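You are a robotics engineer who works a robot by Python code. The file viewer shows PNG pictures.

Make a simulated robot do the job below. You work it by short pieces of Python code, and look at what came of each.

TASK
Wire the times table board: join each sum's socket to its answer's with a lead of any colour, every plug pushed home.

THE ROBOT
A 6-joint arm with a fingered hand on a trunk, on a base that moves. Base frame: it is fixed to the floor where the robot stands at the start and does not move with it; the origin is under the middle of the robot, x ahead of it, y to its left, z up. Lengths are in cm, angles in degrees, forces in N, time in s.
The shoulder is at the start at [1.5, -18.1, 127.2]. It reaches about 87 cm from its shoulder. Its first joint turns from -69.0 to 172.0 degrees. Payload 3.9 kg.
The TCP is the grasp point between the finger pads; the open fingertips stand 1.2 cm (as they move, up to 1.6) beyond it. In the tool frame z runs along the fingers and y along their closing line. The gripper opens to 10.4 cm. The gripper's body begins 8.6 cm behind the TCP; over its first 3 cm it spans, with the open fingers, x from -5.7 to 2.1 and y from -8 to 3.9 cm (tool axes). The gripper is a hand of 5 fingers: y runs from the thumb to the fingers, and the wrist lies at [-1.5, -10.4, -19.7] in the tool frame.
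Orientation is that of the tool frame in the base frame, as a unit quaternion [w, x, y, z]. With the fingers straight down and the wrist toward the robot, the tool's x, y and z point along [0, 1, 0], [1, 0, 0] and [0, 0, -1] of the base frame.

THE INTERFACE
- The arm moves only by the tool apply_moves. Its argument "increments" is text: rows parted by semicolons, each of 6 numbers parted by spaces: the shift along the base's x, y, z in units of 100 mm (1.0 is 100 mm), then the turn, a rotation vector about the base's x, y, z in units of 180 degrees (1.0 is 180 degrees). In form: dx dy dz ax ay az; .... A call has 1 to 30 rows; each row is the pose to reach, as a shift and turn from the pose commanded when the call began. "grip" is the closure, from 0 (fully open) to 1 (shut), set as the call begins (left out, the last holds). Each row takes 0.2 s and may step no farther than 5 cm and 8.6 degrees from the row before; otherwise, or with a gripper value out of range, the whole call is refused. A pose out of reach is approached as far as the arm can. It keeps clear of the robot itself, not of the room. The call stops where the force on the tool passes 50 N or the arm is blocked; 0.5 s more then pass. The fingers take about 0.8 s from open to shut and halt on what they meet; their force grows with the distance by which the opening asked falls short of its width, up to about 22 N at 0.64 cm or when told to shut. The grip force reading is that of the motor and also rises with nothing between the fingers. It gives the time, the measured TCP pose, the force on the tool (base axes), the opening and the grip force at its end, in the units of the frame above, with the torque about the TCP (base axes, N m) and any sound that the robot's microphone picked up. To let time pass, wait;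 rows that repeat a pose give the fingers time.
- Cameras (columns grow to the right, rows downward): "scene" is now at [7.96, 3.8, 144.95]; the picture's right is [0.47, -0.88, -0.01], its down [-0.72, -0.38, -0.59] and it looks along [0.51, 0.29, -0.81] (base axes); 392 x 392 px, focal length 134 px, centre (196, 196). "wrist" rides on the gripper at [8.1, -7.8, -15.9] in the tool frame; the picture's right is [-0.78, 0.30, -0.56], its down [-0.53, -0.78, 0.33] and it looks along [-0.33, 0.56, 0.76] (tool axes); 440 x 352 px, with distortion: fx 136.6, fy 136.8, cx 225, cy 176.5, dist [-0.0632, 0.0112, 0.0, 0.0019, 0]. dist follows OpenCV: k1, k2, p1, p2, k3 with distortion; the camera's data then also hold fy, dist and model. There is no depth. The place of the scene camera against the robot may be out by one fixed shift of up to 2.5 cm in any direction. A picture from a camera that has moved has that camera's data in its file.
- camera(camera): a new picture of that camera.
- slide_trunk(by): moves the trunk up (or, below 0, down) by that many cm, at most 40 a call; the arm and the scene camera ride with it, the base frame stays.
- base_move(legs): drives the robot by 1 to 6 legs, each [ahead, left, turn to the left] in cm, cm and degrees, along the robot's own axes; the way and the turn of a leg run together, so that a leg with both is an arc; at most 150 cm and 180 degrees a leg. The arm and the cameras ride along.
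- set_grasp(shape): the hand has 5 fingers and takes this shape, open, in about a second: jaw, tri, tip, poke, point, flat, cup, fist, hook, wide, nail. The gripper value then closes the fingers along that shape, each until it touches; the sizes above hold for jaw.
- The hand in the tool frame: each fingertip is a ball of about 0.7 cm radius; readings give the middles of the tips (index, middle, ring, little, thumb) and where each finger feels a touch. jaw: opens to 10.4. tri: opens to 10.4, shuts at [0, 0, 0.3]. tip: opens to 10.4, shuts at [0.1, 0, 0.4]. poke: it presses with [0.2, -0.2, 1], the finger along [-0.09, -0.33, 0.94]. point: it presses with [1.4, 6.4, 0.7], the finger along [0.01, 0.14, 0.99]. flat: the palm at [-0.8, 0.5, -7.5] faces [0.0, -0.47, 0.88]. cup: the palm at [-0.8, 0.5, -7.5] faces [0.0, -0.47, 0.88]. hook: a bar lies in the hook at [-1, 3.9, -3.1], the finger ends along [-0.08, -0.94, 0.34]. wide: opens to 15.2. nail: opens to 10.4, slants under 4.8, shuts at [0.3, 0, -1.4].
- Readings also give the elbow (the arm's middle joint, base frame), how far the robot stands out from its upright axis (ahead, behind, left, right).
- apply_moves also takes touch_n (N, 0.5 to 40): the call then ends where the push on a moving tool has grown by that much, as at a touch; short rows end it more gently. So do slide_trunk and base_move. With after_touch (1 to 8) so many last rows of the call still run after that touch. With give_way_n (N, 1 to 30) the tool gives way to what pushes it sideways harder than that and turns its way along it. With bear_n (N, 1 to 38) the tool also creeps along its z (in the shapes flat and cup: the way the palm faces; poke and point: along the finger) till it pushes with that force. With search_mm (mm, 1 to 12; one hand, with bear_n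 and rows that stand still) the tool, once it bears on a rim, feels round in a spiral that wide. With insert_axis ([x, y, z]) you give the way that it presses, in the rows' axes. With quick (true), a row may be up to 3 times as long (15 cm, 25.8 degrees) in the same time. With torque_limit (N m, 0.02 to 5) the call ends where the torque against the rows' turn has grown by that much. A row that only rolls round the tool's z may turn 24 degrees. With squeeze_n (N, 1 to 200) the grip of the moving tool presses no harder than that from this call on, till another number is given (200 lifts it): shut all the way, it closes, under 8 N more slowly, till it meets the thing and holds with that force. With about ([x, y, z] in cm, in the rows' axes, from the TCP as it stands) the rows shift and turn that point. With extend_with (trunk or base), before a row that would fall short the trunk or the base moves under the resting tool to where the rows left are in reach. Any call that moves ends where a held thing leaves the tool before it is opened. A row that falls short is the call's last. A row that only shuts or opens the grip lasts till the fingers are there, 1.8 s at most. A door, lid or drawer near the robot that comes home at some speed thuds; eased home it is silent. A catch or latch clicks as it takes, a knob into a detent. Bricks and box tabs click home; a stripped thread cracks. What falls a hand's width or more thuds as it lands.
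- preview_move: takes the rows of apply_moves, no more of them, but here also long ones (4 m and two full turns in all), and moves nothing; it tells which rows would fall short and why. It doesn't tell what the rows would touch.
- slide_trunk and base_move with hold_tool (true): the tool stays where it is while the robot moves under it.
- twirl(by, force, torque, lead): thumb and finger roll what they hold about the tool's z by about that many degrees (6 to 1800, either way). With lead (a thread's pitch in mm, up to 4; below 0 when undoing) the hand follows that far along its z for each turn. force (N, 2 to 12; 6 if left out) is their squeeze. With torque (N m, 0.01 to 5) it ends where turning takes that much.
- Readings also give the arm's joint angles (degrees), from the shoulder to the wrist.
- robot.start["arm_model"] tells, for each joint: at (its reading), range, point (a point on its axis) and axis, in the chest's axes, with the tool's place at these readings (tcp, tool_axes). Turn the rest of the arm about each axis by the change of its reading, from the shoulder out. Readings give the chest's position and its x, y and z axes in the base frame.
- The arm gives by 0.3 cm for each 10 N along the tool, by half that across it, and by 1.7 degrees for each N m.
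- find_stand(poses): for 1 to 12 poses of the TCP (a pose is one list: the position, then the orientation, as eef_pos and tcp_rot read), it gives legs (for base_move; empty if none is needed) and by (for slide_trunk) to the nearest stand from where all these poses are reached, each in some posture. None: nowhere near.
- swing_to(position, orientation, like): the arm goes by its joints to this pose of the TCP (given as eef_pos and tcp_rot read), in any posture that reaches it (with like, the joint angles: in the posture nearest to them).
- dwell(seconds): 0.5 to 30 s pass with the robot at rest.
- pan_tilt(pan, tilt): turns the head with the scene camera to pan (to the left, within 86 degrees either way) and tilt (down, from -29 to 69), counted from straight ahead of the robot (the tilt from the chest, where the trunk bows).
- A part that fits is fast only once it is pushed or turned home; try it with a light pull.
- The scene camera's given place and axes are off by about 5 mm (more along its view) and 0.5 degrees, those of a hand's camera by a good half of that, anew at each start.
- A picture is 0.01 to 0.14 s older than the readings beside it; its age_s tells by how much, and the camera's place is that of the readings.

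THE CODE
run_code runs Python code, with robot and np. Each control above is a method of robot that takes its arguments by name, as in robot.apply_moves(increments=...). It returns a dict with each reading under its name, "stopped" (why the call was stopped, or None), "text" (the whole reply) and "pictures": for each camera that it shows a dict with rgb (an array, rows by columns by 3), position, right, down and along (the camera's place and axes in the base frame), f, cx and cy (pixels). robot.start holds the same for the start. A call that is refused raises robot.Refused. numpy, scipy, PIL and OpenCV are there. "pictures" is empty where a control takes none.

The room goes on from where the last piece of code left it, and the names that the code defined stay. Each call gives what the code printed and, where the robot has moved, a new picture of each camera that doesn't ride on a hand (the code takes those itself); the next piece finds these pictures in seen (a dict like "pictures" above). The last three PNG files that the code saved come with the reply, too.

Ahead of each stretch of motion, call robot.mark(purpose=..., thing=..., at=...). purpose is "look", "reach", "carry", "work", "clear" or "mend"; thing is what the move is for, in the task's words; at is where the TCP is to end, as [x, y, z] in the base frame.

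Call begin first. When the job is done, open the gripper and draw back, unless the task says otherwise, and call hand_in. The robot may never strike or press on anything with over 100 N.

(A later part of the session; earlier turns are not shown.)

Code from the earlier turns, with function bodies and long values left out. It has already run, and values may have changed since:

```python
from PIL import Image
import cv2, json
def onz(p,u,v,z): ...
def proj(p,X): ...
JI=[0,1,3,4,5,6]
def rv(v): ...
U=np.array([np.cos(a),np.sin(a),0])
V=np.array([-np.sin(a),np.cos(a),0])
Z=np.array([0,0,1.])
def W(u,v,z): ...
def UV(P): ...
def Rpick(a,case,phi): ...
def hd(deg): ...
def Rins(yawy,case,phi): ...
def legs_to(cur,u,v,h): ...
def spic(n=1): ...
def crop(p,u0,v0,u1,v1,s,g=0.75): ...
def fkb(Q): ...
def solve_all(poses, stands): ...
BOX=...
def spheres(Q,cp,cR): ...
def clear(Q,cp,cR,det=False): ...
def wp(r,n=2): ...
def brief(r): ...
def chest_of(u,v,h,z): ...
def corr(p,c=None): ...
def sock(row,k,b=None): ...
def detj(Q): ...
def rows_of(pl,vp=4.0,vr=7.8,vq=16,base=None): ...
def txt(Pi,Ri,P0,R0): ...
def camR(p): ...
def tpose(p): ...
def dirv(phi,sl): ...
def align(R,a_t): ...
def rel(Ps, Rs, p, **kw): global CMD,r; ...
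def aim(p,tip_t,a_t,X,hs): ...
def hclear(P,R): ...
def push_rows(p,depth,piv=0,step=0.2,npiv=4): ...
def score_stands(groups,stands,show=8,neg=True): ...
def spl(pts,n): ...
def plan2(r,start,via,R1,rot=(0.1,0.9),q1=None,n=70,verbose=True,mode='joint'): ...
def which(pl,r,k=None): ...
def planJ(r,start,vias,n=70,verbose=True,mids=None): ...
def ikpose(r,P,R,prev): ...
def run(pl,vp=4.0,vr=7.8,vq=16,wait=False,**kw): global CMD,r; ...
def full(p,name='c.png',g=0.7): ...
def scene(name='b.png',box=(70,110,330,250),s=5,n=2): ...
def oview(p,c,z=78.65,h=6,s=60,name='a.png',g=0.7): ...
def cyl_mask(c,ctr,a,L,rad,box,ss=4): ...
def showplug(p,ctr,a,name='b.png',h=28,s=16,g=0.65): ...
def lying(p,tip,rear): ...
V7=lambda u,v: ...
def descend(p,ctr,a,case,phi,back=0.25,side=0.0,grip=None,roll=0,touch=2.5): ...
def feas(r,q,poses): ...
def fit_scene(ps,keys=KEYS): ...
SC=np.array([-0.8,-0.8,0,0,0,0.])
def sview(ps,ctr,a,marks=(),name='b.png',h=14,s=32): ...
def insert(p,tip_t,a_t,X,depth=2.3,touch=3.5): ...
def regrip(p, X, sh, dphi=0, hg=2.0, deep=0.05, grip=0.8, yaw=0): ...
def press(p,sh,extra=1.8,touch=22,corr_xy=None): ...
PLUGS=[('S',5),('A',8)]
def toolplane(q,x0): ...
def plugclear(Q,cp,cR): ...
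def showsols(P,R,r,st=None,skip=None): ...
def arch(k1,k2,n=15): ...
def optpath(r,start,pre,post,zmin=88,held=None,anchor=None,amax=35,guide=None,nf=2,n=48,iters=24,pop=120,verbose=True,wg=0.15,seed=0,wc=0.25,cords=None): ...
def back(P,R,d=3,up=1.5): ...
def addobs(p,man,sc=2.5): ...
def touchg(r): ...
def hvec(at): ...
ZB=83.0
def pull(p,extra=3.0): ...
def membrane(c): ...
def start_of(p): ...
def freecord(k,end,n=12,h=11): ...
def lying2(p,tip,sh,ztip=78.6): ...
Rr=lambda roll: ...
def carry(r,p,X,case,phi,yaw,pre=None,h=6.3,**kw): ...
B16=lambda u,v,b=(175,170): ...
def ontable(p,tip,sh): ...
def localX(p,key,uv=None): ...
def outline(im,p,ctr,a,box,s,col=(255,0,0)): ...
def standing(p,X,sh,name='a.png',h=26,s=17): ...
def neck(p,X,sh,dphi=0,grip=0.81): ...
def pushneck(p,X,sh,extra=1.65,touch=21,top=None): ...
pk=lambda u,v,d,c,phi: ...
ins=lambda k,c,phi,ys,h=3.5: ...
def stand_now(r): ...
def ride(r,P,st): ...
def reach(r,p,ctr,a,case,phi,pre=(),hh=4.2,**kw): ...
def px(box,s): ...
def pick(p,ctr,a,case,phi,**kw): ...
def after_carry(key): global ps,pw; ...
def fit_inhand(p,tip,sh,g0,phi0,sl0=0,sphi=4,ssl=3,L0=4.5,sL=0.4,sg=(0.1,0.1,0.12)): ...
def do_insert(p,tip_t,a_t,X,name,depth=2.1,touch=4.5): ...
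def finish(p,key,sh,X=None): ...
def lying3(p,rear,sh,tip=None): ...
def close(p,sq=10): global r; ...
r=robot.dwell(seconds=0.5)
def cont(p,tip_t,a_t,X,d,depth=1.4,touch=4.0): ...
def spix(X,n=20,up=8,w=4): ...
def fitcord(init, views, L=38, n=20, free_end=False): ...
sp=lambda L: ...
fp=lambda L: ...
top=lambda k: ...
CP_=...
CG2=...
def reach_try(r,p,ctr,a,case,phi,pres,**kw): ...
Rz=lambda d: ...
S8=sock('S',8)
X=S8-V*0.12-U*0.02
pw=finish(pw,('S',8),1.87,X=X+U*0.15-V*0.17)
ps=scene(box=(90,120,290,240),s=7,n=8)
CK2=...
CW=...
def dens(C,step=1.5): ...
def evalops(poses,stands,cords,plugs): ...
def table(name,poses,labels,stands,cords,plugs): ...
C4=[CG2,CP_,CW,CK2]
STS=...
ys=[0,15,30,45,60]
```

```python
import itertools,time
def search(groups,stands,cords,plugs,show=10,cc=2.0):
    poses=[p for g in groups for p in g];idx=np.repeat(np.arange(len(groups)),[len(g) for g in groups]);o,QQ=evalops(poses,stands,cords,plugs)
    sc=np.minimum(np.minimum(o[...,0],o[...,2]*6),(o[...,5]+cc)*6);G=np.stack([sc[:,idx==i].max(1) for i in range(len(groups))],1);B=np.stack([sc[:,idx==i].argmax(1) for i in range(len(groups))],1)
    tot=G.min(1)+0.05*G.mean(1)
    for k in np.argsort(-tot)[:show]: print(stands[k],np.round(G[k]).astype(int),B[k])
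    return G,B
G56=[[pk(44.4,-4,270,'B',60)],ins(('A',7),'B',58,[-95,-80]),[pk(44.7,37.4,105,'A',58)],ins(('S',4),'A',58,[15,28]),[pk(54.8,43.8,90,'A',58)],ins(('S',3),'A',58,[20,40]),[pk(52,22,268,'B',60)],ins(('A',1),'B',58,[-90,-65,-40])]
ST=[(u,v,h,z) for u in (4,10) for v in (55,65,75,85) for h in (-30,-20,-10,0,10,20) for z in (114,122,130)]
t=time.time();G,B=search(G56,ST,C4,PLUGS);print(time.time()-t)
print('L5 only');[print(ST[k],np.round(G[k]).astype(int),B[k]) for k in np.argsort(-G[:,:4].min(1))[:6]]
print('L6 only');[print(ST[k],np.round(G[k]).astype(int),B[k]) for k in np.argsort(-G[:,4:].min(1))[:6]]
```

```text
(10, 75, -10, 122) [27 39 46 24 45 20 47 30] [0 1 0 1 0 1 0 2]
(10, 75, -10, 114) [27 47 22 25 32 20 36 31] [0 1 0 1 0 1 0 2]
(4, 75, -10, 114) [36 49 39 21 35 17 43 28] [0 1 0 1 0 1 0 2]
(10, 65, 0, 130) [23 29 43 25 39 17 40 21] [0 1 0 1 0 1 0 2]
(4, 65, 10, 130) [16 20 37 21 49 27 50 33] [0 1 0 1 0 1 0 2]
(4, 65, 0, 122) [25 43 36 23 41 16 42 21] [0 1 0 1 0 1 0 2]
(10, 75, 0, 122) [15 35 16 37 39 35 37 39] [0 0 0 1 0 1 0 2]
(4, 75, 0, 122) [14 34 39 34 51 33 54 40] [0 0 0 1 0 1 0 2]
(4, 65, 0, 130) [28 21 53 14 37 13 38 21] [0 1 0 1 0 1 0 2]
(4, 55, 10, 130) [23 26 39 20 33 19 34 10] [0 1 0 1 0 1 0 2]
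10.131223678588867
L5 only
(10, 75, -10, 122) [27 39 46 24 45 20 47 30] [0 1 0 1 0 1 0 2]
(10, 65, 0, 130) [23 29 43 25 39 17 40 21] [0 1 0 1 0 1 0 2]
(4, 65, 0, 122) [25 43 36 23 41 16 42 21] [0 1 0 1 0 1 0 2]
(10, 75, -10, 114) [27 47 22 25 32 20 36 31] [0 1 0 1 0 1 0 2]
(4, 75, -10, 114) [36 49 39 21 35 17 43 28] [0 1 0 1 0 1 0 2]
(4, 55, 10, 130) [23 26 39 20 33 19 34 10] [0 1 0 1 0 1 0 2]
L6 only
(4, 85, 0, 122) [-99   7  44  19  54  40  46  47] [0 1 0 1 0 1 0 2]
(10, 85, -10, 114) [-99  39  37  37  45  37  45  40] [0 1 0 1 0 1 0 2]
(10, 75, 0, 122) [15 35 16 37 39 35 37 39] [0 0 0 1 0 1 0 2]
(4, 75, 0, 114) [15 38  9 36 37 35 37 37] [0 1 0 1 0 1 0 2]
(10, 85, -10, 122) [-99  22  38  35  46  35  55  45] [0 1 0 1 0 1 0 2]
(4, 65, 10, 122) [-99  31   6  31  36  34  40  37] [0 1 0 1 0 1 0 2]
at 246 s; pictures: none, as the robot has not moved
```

```python
ar2=lambda a,b:np.vstack([top(a),arch(a,b),top(b)])
C6=C4+[ar2(('S',4),('A',7)),ar2(('S',3),('A',1))];P6=PLUGS+[('S',4),('A',7),('S',3),('A',1)]
STS=[(10,75,-7,122),(10,75,10,122),(10,75,25,122),(4,75,25,122),(4,75,45,122),(10,85,10,122),(4,85,30,122),(10,60,30,122),(4,60,45,122),(10,85,20,114),(10,85,-10,114)]
table('picks',[pk(46.4,61,180,'A',58),pk(46.4,70.7,180,'A',58),pk(46.4,61,180,'B',60),pk(87.7,61,0,'B',60),pk(87.7,70.4,0,'B',60),pk(87.7,61,0,'A',58),pk(87.7,70.4,0,'A',58),pk(85,62,35,'A',58)],['yN','rN','yN-B','yF-B','rF-B','yF-A','rF-A','F35A'],STS,C6,P6)
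ys=[-10,5,20,35];table('S2 A',ins(('S',2),'A',58,ys),ys,STS,C6,P6)
table('S0 A',ins(('S',0),'A',58,ys),ys,STS,C6,P6)
ys=[60,75,90,105];table('A3 A',ins(('A',3),'A',58,ys),ys,STS,C6,P6)
ys=[-110,-90,-70];table('A3 B',ins(('A',3),'B',58,ys),ys,STS,C6,P6)
```

```text
picks hand: yN h1.0 p4.5 c8.2 | rN h1.0 p10.2 c15.4 | yN-B h2.0 p12.2 c12.8 | yF-B h1.8 p5.3 c5.4 | rF-B h1.8 p12.8 c13.3 | yF-A h1.0 p16.8 c17.9 | rF-A h1.0 p23.7 c24.7 | F35A h-1.2 p12.9 c13.1
   (10, 75, -7, 122)       --       |    --       |    --       |    --       |    --       |    --       |    --       |    --      
   (10, 75, 10, 122)       --       |    --       |    --       |    --       |    --       |    --       |    --       |  15 a 8 c11
   (10, 75, 25, 122)     26 a 6 c 3 |  12 a 6 c10 |    --       |   4 a 8 c 6 |  32 a 8 c13 |  17 a 6 c20 |    --       |  37 a 8 c11
   (4, 75, 25, 122)      15 a 6 c 3 |   8 a 6 c10 |    --       |    --       |    --       |    --       |    --       |  34 a 8 c12
   (4, 75, 45, 122)        --       |  23 a 6 c 9 |    --       |    --       |    --       |   9 a 6 c21 |    --       |  53 a 7 c12
   (10, 85, 10, 122)       --       |    --       |    --       |    --       |    --       |    --       |    --       |  31 a 9 c11
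   (4, 85, 30, 122)      30 a 6 c 3 |  26 a 6 c 9 |    --       |    --       |    --       |    --       |    --       |  44 a 8 c11
   (10, 60, 30, 122)     15 a 6 c 3 |   6 a 6 c10 |    --       |  42 a 8 c 3 |   7 a 8 c11 |    --       |    --       |  27 a 7 c12
   (4, 60, 45, 122)      37 a 6 c 3 |  28 a 7 c10 |    --       |    --       |    --       |    --       |    --       |  45 a 7 c12
   (10, 85, 20, 114)     13 a 6 c 3 |  24 a 6 c10 |    --       |  31 a 8 c 7 |  40 a 8 c13 |  36 a 7 c21 |  27 a 8 c29 |  46 a 3 c11
   (10, 85, -10, 114)      --       |    --       |    --       |    --       |    --       |    --       |    --       |    --      
S2 A hand: -10 h3.2 p5.3 c4.5 | 5 h3.2 p4.4 c2.0 | 20 h2.5 p3.4 c-0.7 | 35 h2.5 p3.1 c-3.1
   (10, 75, -7, 122)       --       |    --       |    --       |   7 a 9 c 5
   (10, 75, 10, 122)     28 a 5 c 8 |  30 a 5 c 6 |  34 a 5 c 5 |  40 a 6 c 5
   (10, 75, 25, 122)     37 a 5 c 8 |  46 a 4 c 6 |  51 a 3 c 5 |  31 a 4 c 5
   (4, 75, 25, 122)      44 a 5 c 8 |  48 a 4 c 6 |  53 a 4 c 5 |  40 a 4 c 5
   (4, 75, 45, 122)      31 a 4 c 8 |  30 a 3 c 7 |    --       |    --      
   (10, 85, 10, 122)     38 a 6 c 8 |  42 a 5 c 6 |  47 a 5 c 5 |  42 a 6 c 5
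   (4, 85, 30, 122)      50 a 5 c 8 |  51 a 4 c 6 |  33 a 3 c 5 |  13 a 4 c 5
   (10, 60, 30, 122)     29 a 5 c 8 |  35 a 4 c 6 |  38 a 4 c 5 |  44 a 4 c 5
   (4, 60, 45, 122)      25 a 5 c 8 |  32 a 3 c 6 |  42 a 3 c 5 |  31 a 4 c 5
   (10, 85, 20, 114)     35 a 4 c 8 |  43 a 5 c 6 |  25 a 3 c 5 |    --      
   (10, 85, -10, 114)     4 a 6 c 8 |   8 a 6 c 6 |  16 a 5 c 5 |  27 a 5 c 5
S0 A hand: -10 h3.2 p9.4 c10.0 | 5 h3.2 p8.4 c8.9 | 20 h3.2 p7.3 c7.9 | 35 h3.2 p6.4 c7.0
   (10, 75, -7, 122)       --       |    --       |    --       |    --      
   (10, 75, 10, 122)      6 a 8 c18 |   7 a 8 c16 |  12 a 8 c13 |  21 a 8 c10
   (10, 75, 25, 122)     33 a 8 c18 |  35 a 7 c16 |  39 a 7 c13 |  45 a 8 c10
   (4, 75, 25, 122)      34 a 8 c18 |  36 a 8 c16 |  39 a 9 c13 |  45 a 8 c10
   (4, 75, 45, 122)      27 a 8 c17 |  34 a 8 c16 |  40 a 7 c14 |  14 a 4 c11
   (10, 85, 10, 122)     27 a 8 c18 |  29 a 8 c16 |  33 a 8 c13 |  39 a 9 c10
   (4, 85, 30, 122)      42 a 8 c18 |  50 a 8 c16 |  52 a 8 c13 |  32 a 6 c11
   (10, 60, 30, 122)     19 a 8 c17 |  19 a 8 c16 |  21 a 7 c13 |  27 a 6 c10
   (4, 60, 45, 122)      26 a 8 c16 |  33 a 8 c16 |  41 a 7 c13 |  51 a 6 c11
   (10, 85, 20, 114)     31 a 3 c18 |  38 a 2 c16 |  42 a 3 c13 |  29 a 7 c10
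   (10, 85, -10, 114)      --       |    --       |    --       |    --      
A3 A hand: 60 h3.2 p4.0 c4.7 | 75 h3.2 p3.1 c3.7 | 90 h3.2 p2.1 c2.7 | 105 h3.2 p1.2 c1.8
   (10, 75, -7, 122)     42 a14 c17 |  47 a13 c15 |  47 a11 c13 |  31 a10 c 9
   (10, 75, 10, 122)     12 a10 c17 |   4 a13 c15 |  16 a11 c13 |  21 a10 c 9
   (10, 75, 25, 122)       --       |    --       |    --       |    --      
   (4, 75, 25, 122)        --       |    --       |    --       |    --      
   (4, 75, 45, 122)        --       |    --       |    --       |    --      
   (10, 85, 10, 122)       --       |    --       |  16 a11 c14 |  12 a10 c10
   (4, 85, 30, 122)        --       |    --       |    --       |    --      
   (10, 60, 30, 122)       --       |    --       |    --       |    --      
   (4, 60, 45, 122)        --       |    --       |    --       |    --      
   (10, 85, 20, 114)       --       |    --       |    --       |    --      
   (10, 85, -10, 114)    43 a13 c17 |  52 a13 c15 |  40 a11 c13 |  19 a10 c 9
A3 B hand: -110 h0.8 p2.5 c3.1 | -90 h0.8 p1.6 c2.2 | -70 h0.8 p0.6 c1.3
   (10, 75, -7, 122)      5 a 2 c10 |  21 a 6 c13 |  33 a10 c14
   (10, 75, 10, 122)     26 a 3 c10 |  32 a 6 c14 |  27 a 6 c17
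   (10, 75, 25, 122)      6 a 4 c10 |    --       |    --      
   (4, 75, 25, 122)      11 a 4 c10 |   6 a 5 c13 |   7 a 7 c16
   (4, 75, 45, 122)        --       |    --       |    --      
   (10, 85, 10, 122)     20 a 3 c10 |  19 a 5 c13 |   6 a 5 c16
   (4, 85, 30, 122)        --       |    --       |    --      
   (10, 60, 30, 122)     17 a 3 c10 |  19 a 5 c13 |   9 a 5 c16
   (4, 60, 45, 122)        --       |    --       |    --      
   (10, 85, 20, 114)       --       |    --       |    --      
   (10, 85, -10, 114)    27 a 2 c10 |  36 a 6 c12 |  44 a 8 c14
at 246 s; pictures: none, as the robot has not moved
```

```python
print([l for l in robot.start['text'].split('\n') if l.startswith('stands')])
ps=spic(4);cs=corr(ps,SC);im=crop(ps,0,150,300,392,4,0.6).copy()
for u in range(-20,61,10):
    pts=np.array([proj(cs,W(u,v,0))[0] for v in np.arange(-40,131,5)]);cv2.polylines(im,[((pts-[0,150]+.5)*4).astype(np.int32)],False,(0,255,255) if u==40 else (255,255,0),1)
for v in range(0,131,20):
    pts=np.array([proj(cs,W(u,v,0))[0] for u in np.arange(-20,61,5)]);cv2.polylines(im,[((pts-[0,150]+.5)*4).astype(np.int32)],False,(0,255,255) if v==80 else (255,255,0),1)
Image.fromarray(im).save('a.png')
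print('leg foot',UV(onz(cs,124,254,0)))
s0=stand_now(r)
for z in (20,30):
    o=[UV(onz(cs,*q,z))[:2]-s0[:2] for q in ((205,254),(228,265),(160,278),(115,310),(103,350))];print(z,[(round(np.hypot(*x),1),round(np.degrees(np.arctan2(x[1],x[0]))-s0[2])) for x in o])
```

```text
['stands out: [54.2, 28.4, 28.4, 56.6]']
leg foot [44.35 74.34  0.  ]
20 [(np.float64(35.9), -45), (np.float64(38.1), -76), (np.float64(30.9), 25), (np.float64(52.8), 61), (np.float64(56.9), 80)]
30 [(np.float64(33.8), -44), (np.float64(35.6), -74), (np.float64(28.9), 24), (np.float64(48.4), 60), (np.float64(51.9), 79)]
at 246 s; pictures: a.png
```

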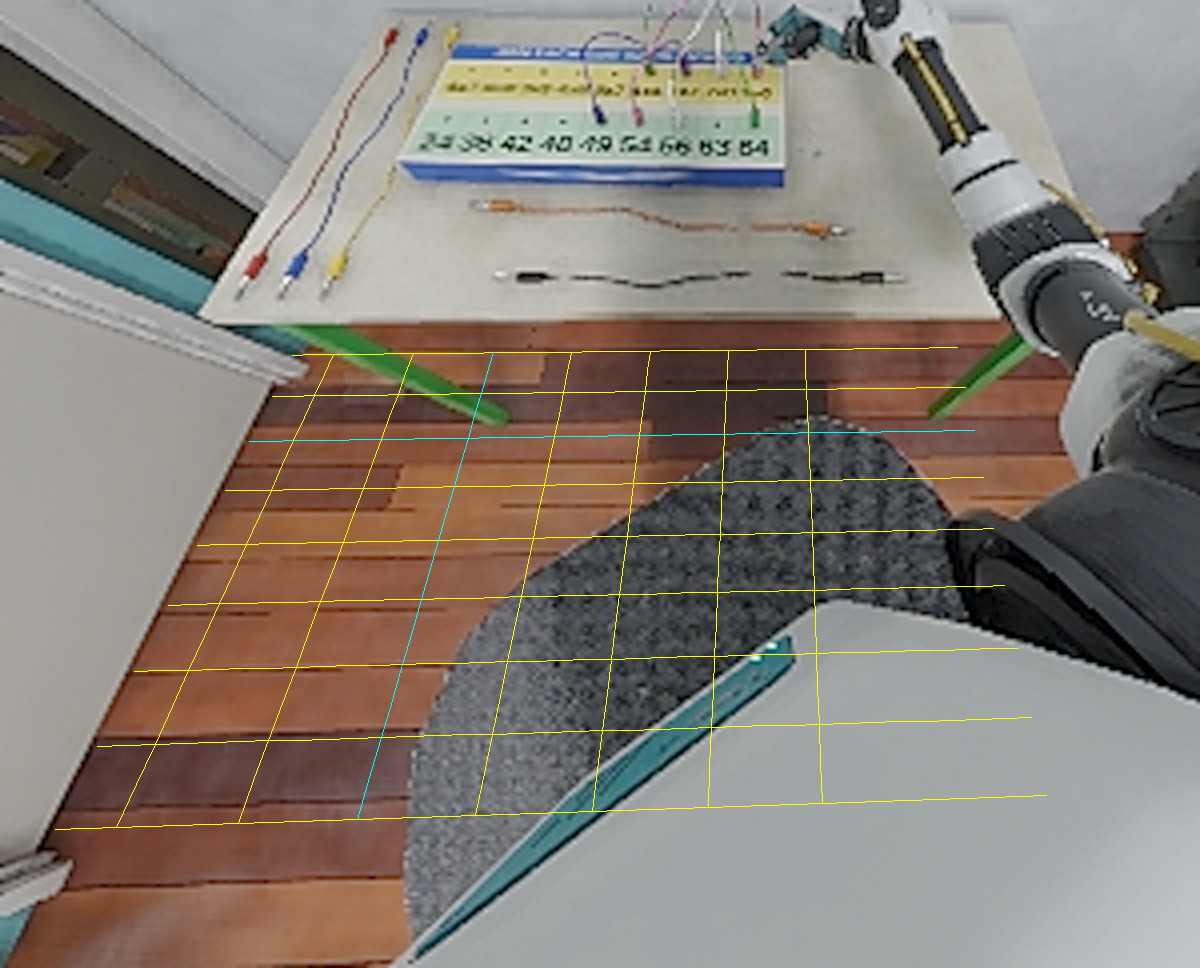

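```python
search(G56,[(u,v,h,122) for u in (8,9.5) for v in (72,75,78) for h in (-10,-7,-4,-1)],C4,PLUGS,show=5)
def unride(r,P,R,st):
    s0=stand_now(r);Rz=rv([0,0,np.radians(s0[2]-st[2])]);return W(s0[0],s0[1],0)+Rz@(P-W(st[0],st[1],0))+Z*(s0[3]-st[3]),Rz@R
def ridecheck(r,q,st,cords,n=9):
    s0=np.array(stand_now(r));lg=legs_to(r['robot x, y, heading'],*st[:3])[0];x,y,th=r['robot x, y, heading'];CP=np.vstack([dens(c) for c in cords]);print('leg',lg)
    for s in np.linspace(0,1,n):
        a_=np.radians(lg[2])*s;Vm=np.array([[np.sin(a_),-(1-np.cos(a_))],[1-np.cos(a_),np.sin(a_)]])/a_ if abs(a_)>1e-6 else np.eye(2)
        c_=UV(np.array([x,y,0])+rv([0,0,np.radians(th)])@np.r_[Vm@np.array(lg[:2])*s,0]);cp,cR=chest_of(c_[0],c_[1],s0[2]+lg[2]*s,s0[3])
        ch,ca=clear(q[None],cp,cR);h,hr,A,ar=spheres(q[None],cp,cR);X=np.concatenate([h,A],1)[0];dc=(np.linalg.norm(X[:,None]-CP,axis=-1).min(1)-np.r_[hr,ar]).min()
        print('  base',np.round(c_[:2]),'tcp',np.round(UV(cR@fkb(q[None])[0][0]+cp)),'hand %.1f arm %.1f cords %.1f'%(ch[0],ca[0],dc))
st=(9.5,75,-7,121.8);CORDS=[CG2,CP_,membrane(CW),membrane(CK2)]
ctr=W(44.4,-4,78.65);a=hd(270);Pn,Rn=unride(r,ctr+Z*7,Rpick(a,'B',60),st);print(UV(Pn))
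P,R=tpose(pw);pl=optpath(r,(P,R),[back(P,R,4,0.8)],[(Pn,Rn)],zmin=84);ridecheck(r,pl['Q'][-1],st,CORDS)
Pi,Ri=rows_of(pl);print(robot.preview_move(increments=txt(Pi[:30],Ri[:30],P,R))['text'].split('\n')[0])
```

```text
(8, 72, -4, 122) [25 38 36 28 42 26 47 32] [0 1 0 1 0 1 0 2]
(9.5, 75, -7, 122) [25 37 42 28 45 26 49 34] [0 1 0 1 0 1 0 2]
(8, 75, -7, 122) [23 37 47 28 47 26 50 33] [0 1 0 1 0 1 0 2]
(9.5, 72, -4, 122) [23 37 30 28 40 26 44 32] [0 1 0 1 0 1 0 2]
(8, 75, -4, 122) [22 34 38 31 46 30 50 37] [0 1 0 1 0 1 0 2]
[ 79.47 -35.49  85.66]
ok True cost 19.1 marg 54 det -20.3..-8.4 hand 1.2 arm 6.9 rows 14 end [ 13.  61.  63.  56. -40. -39.]
    hand board 1.2 step 0 part 6
    (75 10 86.6) (75 7 87.1) (76 6 87.5) (76 5 87.6) (76 4 87.5) (77 3 87.3) (77 1 87.1) (78 -3 86.5) (79 -8 86.1) (79 -13 85.7) (80 -19 85.3) (80 -24 84.9) (80 -31 85.1)
    plugs [ 0.2  2.   3.5  4.4  5.3  6.8 10.3 15.3 20.7 26.  29.6 33. ] 
    cords [ 0.7  2.2  3.7  4.7  5.6  7.2 10.5 15.5 21.  26.  29.3 32.1]
leg [17.4, 65.8, -35.8]
  base [5. 8.] tcp [ 79. -36.  85.] hand 6.4 arm 7.4 cords 34.4
  base [ 3. 16.] tcp [ 74. -33.  85.] hand 8.0 arm 13.4 cords 32.0
  base [ 2. 25.] tcp [ 69. -30.  85.] hand 8.0 arm 19.5 cords 29.3
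  base [ 2. 33.] tcp [ 64. -27.  85.] hand 8.0 arm 20.0 cords 27.2
  base [ 2. 42.] tcp [ 59. -23.  85.] hand 8.0 arm 20.0 cords 25.6
  base [ 3. 50.] tcp [ 55. -19.  85.] hand 8.0 arm 20.0 cords 24.7
  base [ 4. 59.] tcp [ 51. -14.  85.] hand 8.0 arm 20.0 cords 22.7
  base [ 7. 67.] tcp [47. -9. 85.] hand 8.0 arm 20.0 cords 21.0
  base [10. 75.] tcp [44. -4. 85.] hand 8.0 arm 20.1 cords 20.2
every row is in reach
at 246 s; pictures: scene
```

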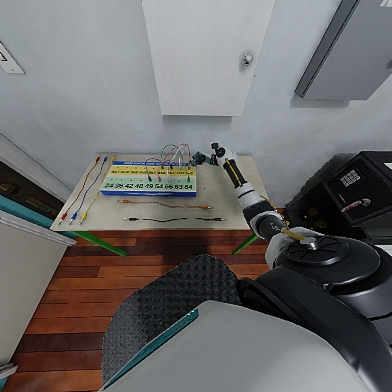

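```python
robot.mark(purpose='clear',thing='pink lead',at=pl['P'][-1].tolist())
run(pl,4.5,wait=True,grip=0.73)
ps=scene(name='c.png',box=(120,130,220,205),s=11,n=8)
assert not r['stopped']
robot.mark(purpose='reach',thing='black lead, right plug',at=(ctr+Z*7).tolist())
r=robot.base_move(legs=legs_to(r['robot x, y, heading'],*st[:3]));brief(r);print(stand_now(r))
pw=wp(r,5);im,box=showplug(pw,ctr,a,name='a.png',h=28,s=16);print(box);ps=scene(box=(110,100,290,240),s=7,n=6)
```

```text
t 250.5 stop None UV [ 79.68 -35.65  86.08] F [-0.46  0.23  0.4 ] T [0.03 0.05 0.  ] w 2.94 gf 0.1 q [12.9, 61.5, 0.0, 64.4, 55.7, -41.4, -38.1]
   > joints allow a turn about the tool's z of: [130.0, -30.0]
rows 15 err [ 0.21 -0.15  0.42] [0.02 0.15 0.51]
t 254.3 stop None UV [44.24 -4.69 86.01] F [0.32 0.02 0.3 ] T [-0.02 -0.01  0.03] w 2.94 gf 0.1 q [12.7, 61.7, 0.0, 64.4, 55.9, -41.3, -38.0]
(np.float64(9.767327615076894), np.float64(74.78009970078776), -6.9, 121.87)
[151 165 219 221]
at 254 s; pictures: scene, c.png, a.png, b.png
```

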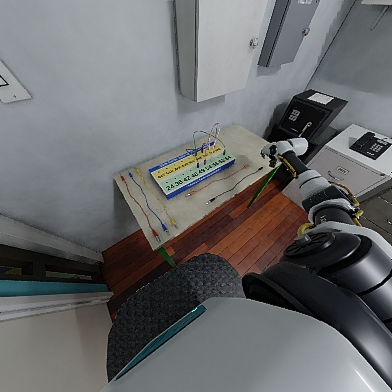

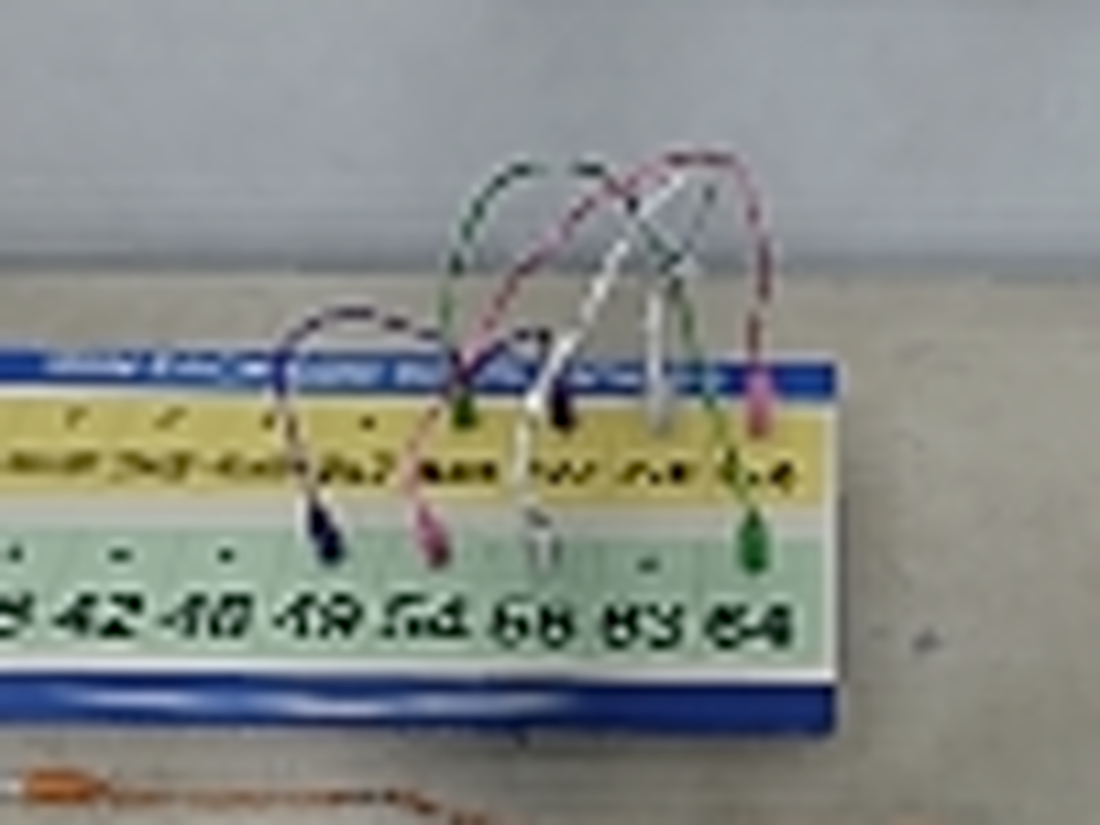

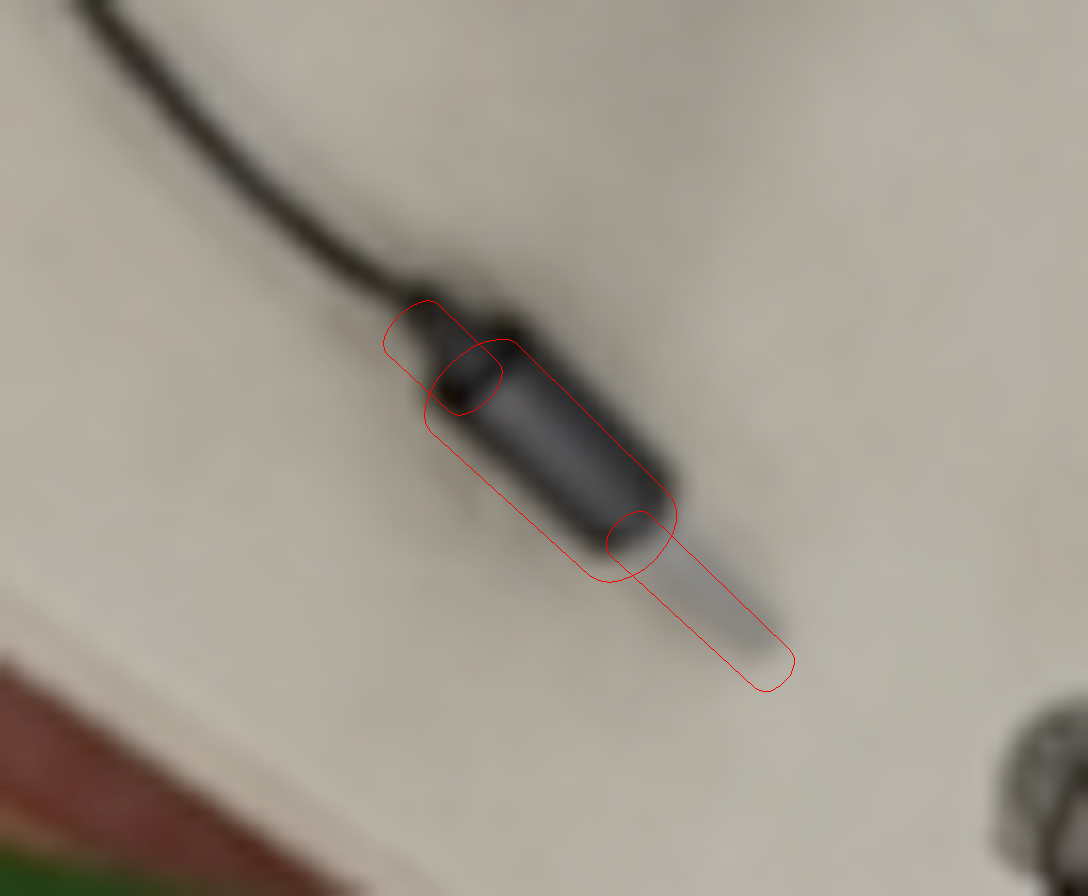

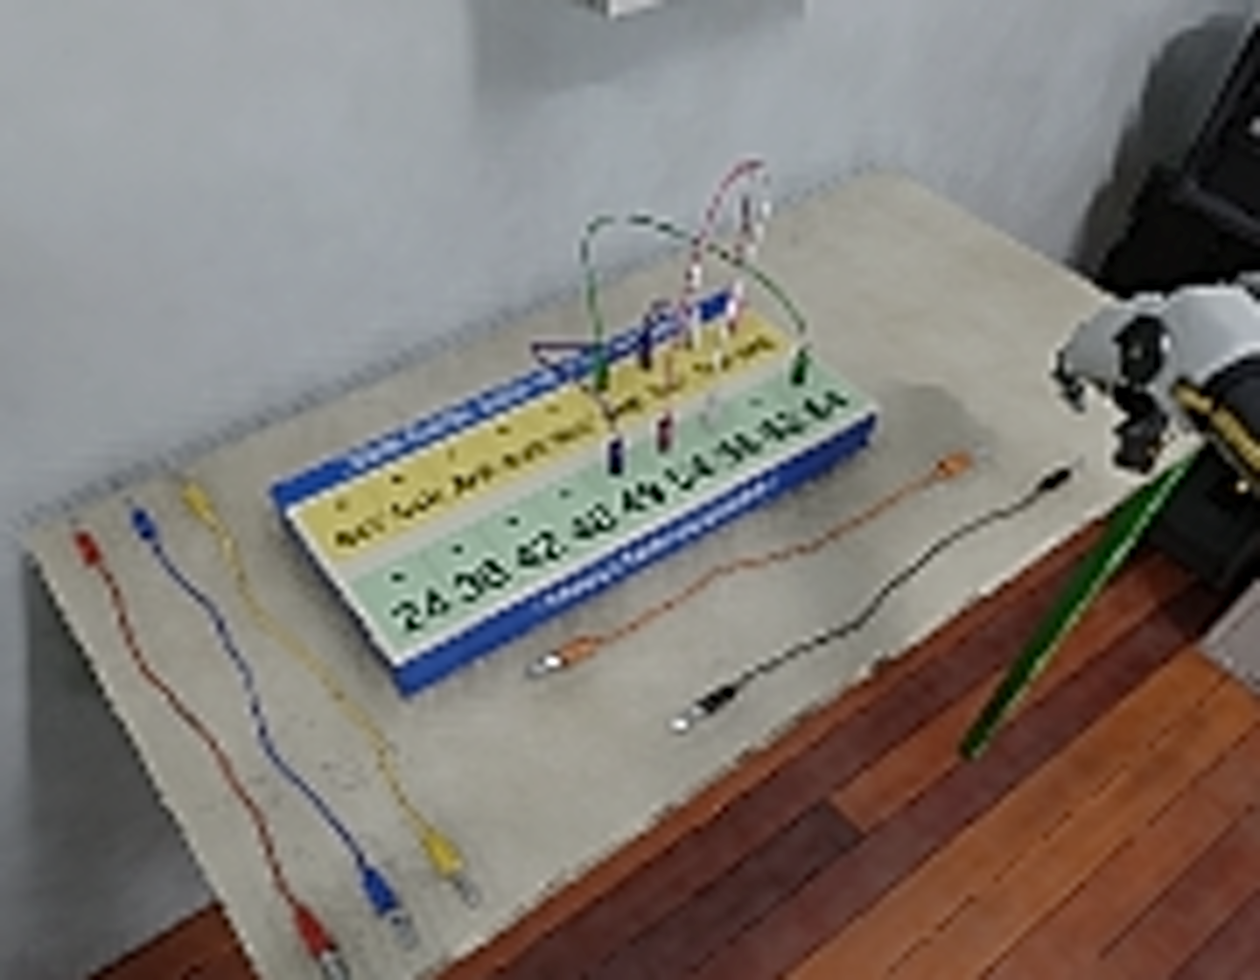

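```python
cs_old=cs;fit_scene(ps);cs=corr(ps,SC)
so=lambda L:[px((120,130,220,205),11)(*q) for q in L];sn=lambda L:[px((110,100,290,240),7)(*q) for q in L]
CP_=fitcord(CP_,[(cs_old,so([(312,500),(292,440),(280,370),(310,325),(355,312),(410,325),(450,345),(462,380),(495,345),(535,332),(555,345),(560,385)])),(cs,sn([(615,440),(600,410),(570,385),(540,360),(532,345),(570,348),(600,345),(612,375),(650,310),(665,302),(650,320),(646,340)]))],n=26)
CG2=fitcord(CG2,[(cs_old,so([(458,385),(445,340),(452,270),(480,205),(530,168),(595,170),(635,210),(675,270),(700,370),(735,470),(750,510)])),(cs,sn([(599,362),(592,310),(583,255),(595,222),(640,218),(700,242),(750,270),(790,305),(805,335),(803,350)]))])
for C in (CP_,CG2): print(np.round(C[::2],0).astype(int).tolist())
B=px(box,16);ctr,a=lying3(pw,B(478,358),B(632,508),B(770,640))
robot.mark(purpose='reach',thing='black lead, right plug',at=(ctr+Z*0.65).tolist())
pw,ok=pick(pw,ctr,a,'B',58,back=0.15)
P,R=tpose(pw);at=dirv(-58,0);g=touchg(r);print(ok)
if ok:
    ct=g+at*0.15+hvec(at)*0.05;showplug(pw,P+R@ct,R@at,name='a.png',h=22,s=20,g=0.6)
```

```text
scene cal [-1.19 -0.21  0.73  0.01 -0.08  0.22] 8 0.08706681350310996
cost 15.0
cost 11.3
[[65, 32, 87], [68, 33, 89], [70, 33, 90], [73, 32, 91], [76, 32, 89], [78, 31, 88], [79, 30, 86], [78, 27, 85], [76, 26, 87], [73, 26, 87], [72, 24, 90], [73, 22, 91], [74, 21, 88]]
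[[75, 26, 87], [77, 26, 91], [79, 25, 93], [82, 22, 93], [82, 19, 93], [79, 17, 93], [75, 15, 93], [72, 14, 92], [68, 13, 91], [65, 11, 89]]
body 2.80 ctr [44.67 -3.89 78.62] dir -89.9
hand clearance 1.75 0 target [44.67 -3.47 79.27]
t 258.8 stop stopped in row 18: the force on the tool changed by as much as was asked; the commanded pose now lies on the row's line, as far along as the tool got UV [44.8  -3.34 79.2 ] F [-0.23 -0.46  1.6 ] T [-0.03  0.01  0.  ] w 2.94 gf 0.0 q [14.8, 52.5, 0.0, 58.0, 47.1, -34.8, -40.7]
   > touch: [[0.26, 2.35, 1.21], -, -, -, [0.28, -2.5, 1.25]]
   > joints allow a turn about the tool's z of: [110.0, -30.0]
   > stopped in row 18: the force on the tool changed by as much as was asked; the commanded pose now lies on the row's line, as far along as the tool got
down at [44.64 -3.32 79.32] off [-0.03  0.15  0.05]
t 259.6 stop None UV [44.85 -3.31 79.24] F [0.64 0.45 2.7 ] T [-0.01 -0.04  0.  ] w 1.38 gf 0.0 q [14.8, 52.5, 0.0, 58.1, 47.2, -34.8, -40.7]
   > mean force: [0.29, 0.14, 1.69]
   > touch: [[0.28, 1.65, 1.33], -, -, -, -]
   > joints allow a turn about the tool's z of: [110.0, -30.0]
t 260.3 stop None UV [44.69 -3.22 79.34] F [ 0.37 -0.93  2.2 ] T [-0.   -0.04 -0.01] w 0.88 gf 10.5 q [14.8, 52.6, 0.0, 58.0, 47.5, -34.6, -40.8]
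   > mean force: [1.11, 0.27, 2.56]
   > touch: [[0.23, 0.73, 0.59], -, -, -, [0.05, -0.71, 0.39]]
[[0.12, 1.11, 0.41], [-0.79, -0.41, -4.99], [-2.39, -0.68, -5.79], [-3.67, -0.82, -6.51], [-0.02, -1.19, 0.26]]
g [0.14 0.01 0.49]
True
at 260 s; pictures: scene, a.png
```

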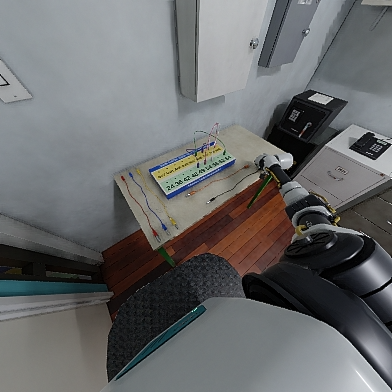

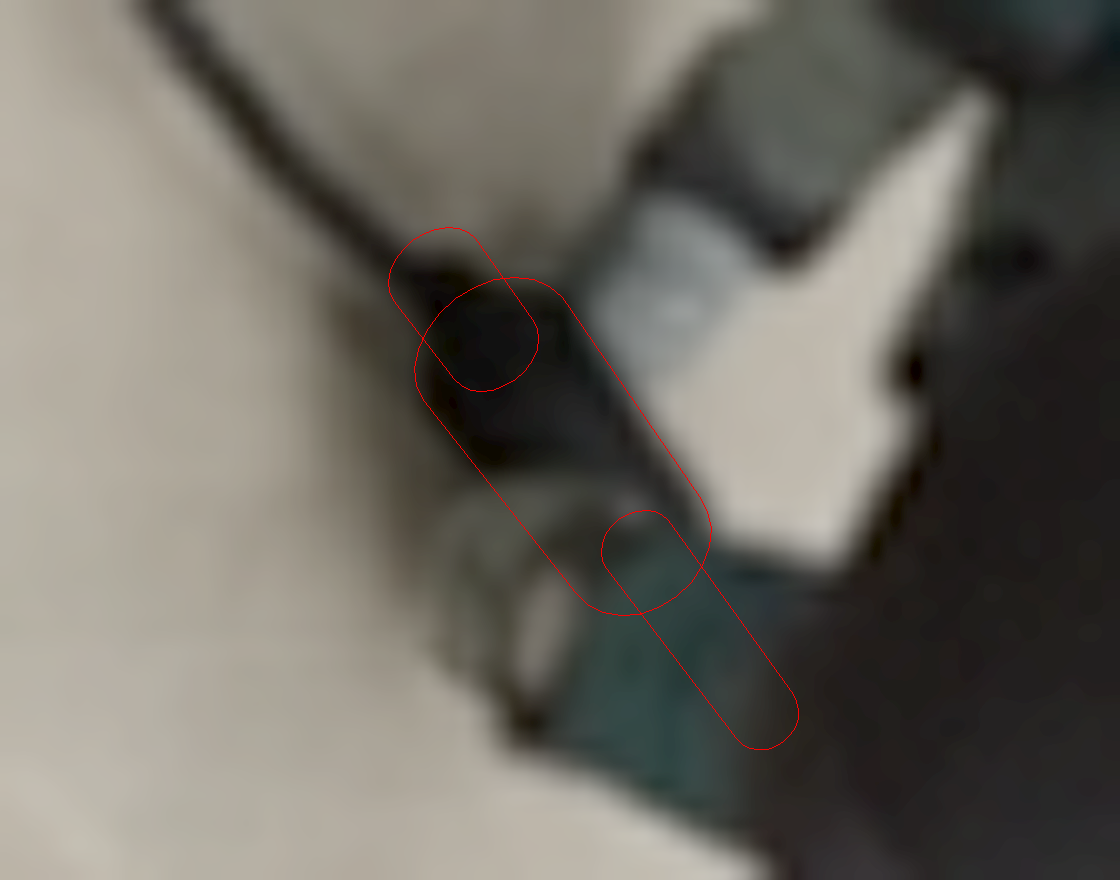

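```python
A7=sock('A',7);CORDS=[CG2,CP_,membrane(CW),membrane(CK2)]
for y in (-95,-88,-80): showsols(A7+Z*3.4,Rins(y,'B',57),r)
P,R=tpose(pw)
pl=carry(r,pw,A7,'B',57,-86,pre=[(P+Z*3,R)],zmin=84.5,wc=0.6)
print(np.round(pl['Q'][::9][:,JI]))
```

```text
[ 22  24  69 -25 -40 123] marg 47 det -17.0 hand 0.8 arm 5.4 plug 1.8 ('A', 8) part 0
    [ 21  27  70 -15 -35 114] marg 50 det -14.7 hand 0.8 arm 6.7 plug 1.5 ('A', 8) part 0
    [ 20  30  71   0 -30 101] marg 53 det -13.0 hand 0.8 arm 8.3 plug 1.2 ('A', 8) part 4
ok True cost 17.8 marg 53 det -16.0..-9.0 hand 1.9 arm 9.4 rows 18 end [ 19.  30.  77.  -8. -39. 110.]
    hand table 1.9 step 0 part 0
    hand board 3.7 step 89 part 6
    (45 -3 79.5) (44 -3 82.3) (46 -2 84.1) (47 -0 85.7) (49 2 87.1) (50 4 88.4) (53 7 89.1) (55 9 90.0) (58 12 91.0) (59 13 91.5) (62 15 92.0) (64 16 92.0) (65 16 91.0)
    plugs [18.3 18.3 16.6 15.2 14.1 12.1  9.   6.6  5.4  3.8  3.3  3.6] 
    cords [19.2 19.  17.3 15.9 14.7 12.8  9.7  7.2  5.4  3.9  2.3  1.4]
   [ 20.  28.  70. -12. -32. 112.] e 0.00 marg 51 det -13.7 hand 0.1 arm 7.0
every row is in reach
[[ 15.  53.  57.  49. -34. -42.]
 [ 12.  57.  64.  49. -37. -35.]
 [ 10.  59.  69.  48. -39. -23.]
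 [  9.  60.  74.  47. -40.  -7.]
 [  9.  59.  79.  43. -42.  11.]
 [ 10.  54.  84.  29. -44.  37.]
 [ 11.  47.  87.  12. -46.  64.]
 [ 13.  41.  87.   4. -46.  82.]
 [ 17.  36.  84.  -1. -45.  97.]
 [ 19.  32.  80.  -5. -42. 107.]]
at 260 s; pictures: scene
```

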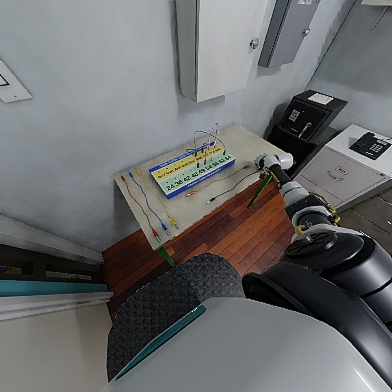

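```python
robot.mark(purpose='carry',thing='black lead, first plug to socket 63',at=pl['P'][-1].tolist())
run(pl,3.0);pw=wp(r,6);P,R=tpose(pw);g=touchg(r);print(g,r['fingertips'][0],r['fingertips'][4])
at=dirv(-57,0);ct=g+at*0.15+hvec(at)*0.05;tip_t=ct+4.4*at
im,box=showplug(pw,P+R@ct,R@at,name='a.png',h=22,s=20,g=0.6);full(pw);print(box,'model tip - socket',UV(P+R@tip_t-A7))
ps=spic(8);fit_scene(ps);ps=spix(A7,up=12);sview(ps,P+R@ct,R@at,marks=[A7],h=16,s=30)
```

```text
t 264.6 stop None UV [64.78 16.03 89.12] F [-0.1  -0.39  0.8 ] T [-0.02  0.03  0.02] w 0.96 gf 4.7 q [19.6, 29.6, 0.0, 76.9, -8.0, -38.9, 109.6]
   > touch: [[0.07, 0.59, 0.52], -, -, -, [0.05, -0.72, 0.41]]
   > joints allow a turn about the tool's z of: [120.0, -30.0]
rows 19 err [ 0.23  0.01 -0.21] [ 0.24 -0.04  0.13]
[ 0.06 -0.07  0.46] [0.12, 1.11, 0.41] [-0.04, -1.38, 0.34]
[194 179 250 223] model tip - socket [0.03 0.01 1.23]
scene cal [-1.02 -0.3   0.52 -0.09 -0.18  0.32] 8 0.09572739712407231
hole 217.51 156.82 cols [214 215 216 217 218 219 220 221 222] rows from 145
145  119  121  153  157  178   79  160  149  157  |    9   36   58   60   46   28   18   14   11
146  110  124  150  148  175   25  192  156  174  |   29   49   70   75   62   32   29   20   12
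147   68  121  150  154  167   32  225  165   29  |   46   62   76   77   62   39   32   21   10
148  166  149  149  167   62    0   29   18    0  |   64   74   76   65   45    0   19   13    0
149  152  140  133  141   67   28   32   44   11  |   73   74   66   45   21    5    2    3    2
150  149   80   99   73   19   39   34    6    7  |   71   70   55   28    5   -6   -5   -1    0
151   91  135  125   71    2   24   18    5    6  |   65   66   52   25    0   -5   -4   -1    1
152   87  147  139  145   58   23   20    2    7  |   61   60   46   24    7    0   -1    0    0
153  123  125  141  140   73  165  154   82   84  |   48   42   31   16    5    2    1   -1   -1
154  124  118  127  133   68  138  124  126  134  |   28   21   14    6    2    1   -1   -3   -3
155  116  110  117  106   75  103  115  106  126  |   12    9    4    1   -2   -3   -3   -3   -4
156  120  109   97  109  108  107  119  115  118  |    4    1   -1   -2   -4   -5   -4   -4   -4
157   94  101   89   70   50  118  103  117  119  |   -1   -3   -4   -4   -5   -5   -5   -5   -5
158   87   99  104  112   87  113  111  124  129  |   -4   -4   -4   -6   -5   -5   -5   -5   -5
159   86   96  101  101  108  120  119   41   30  |   -4   -4   -4   -5   -5   -5   -4   -5   -5
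at 265 s; pictures: scene, a.png, c.png, b.png
```

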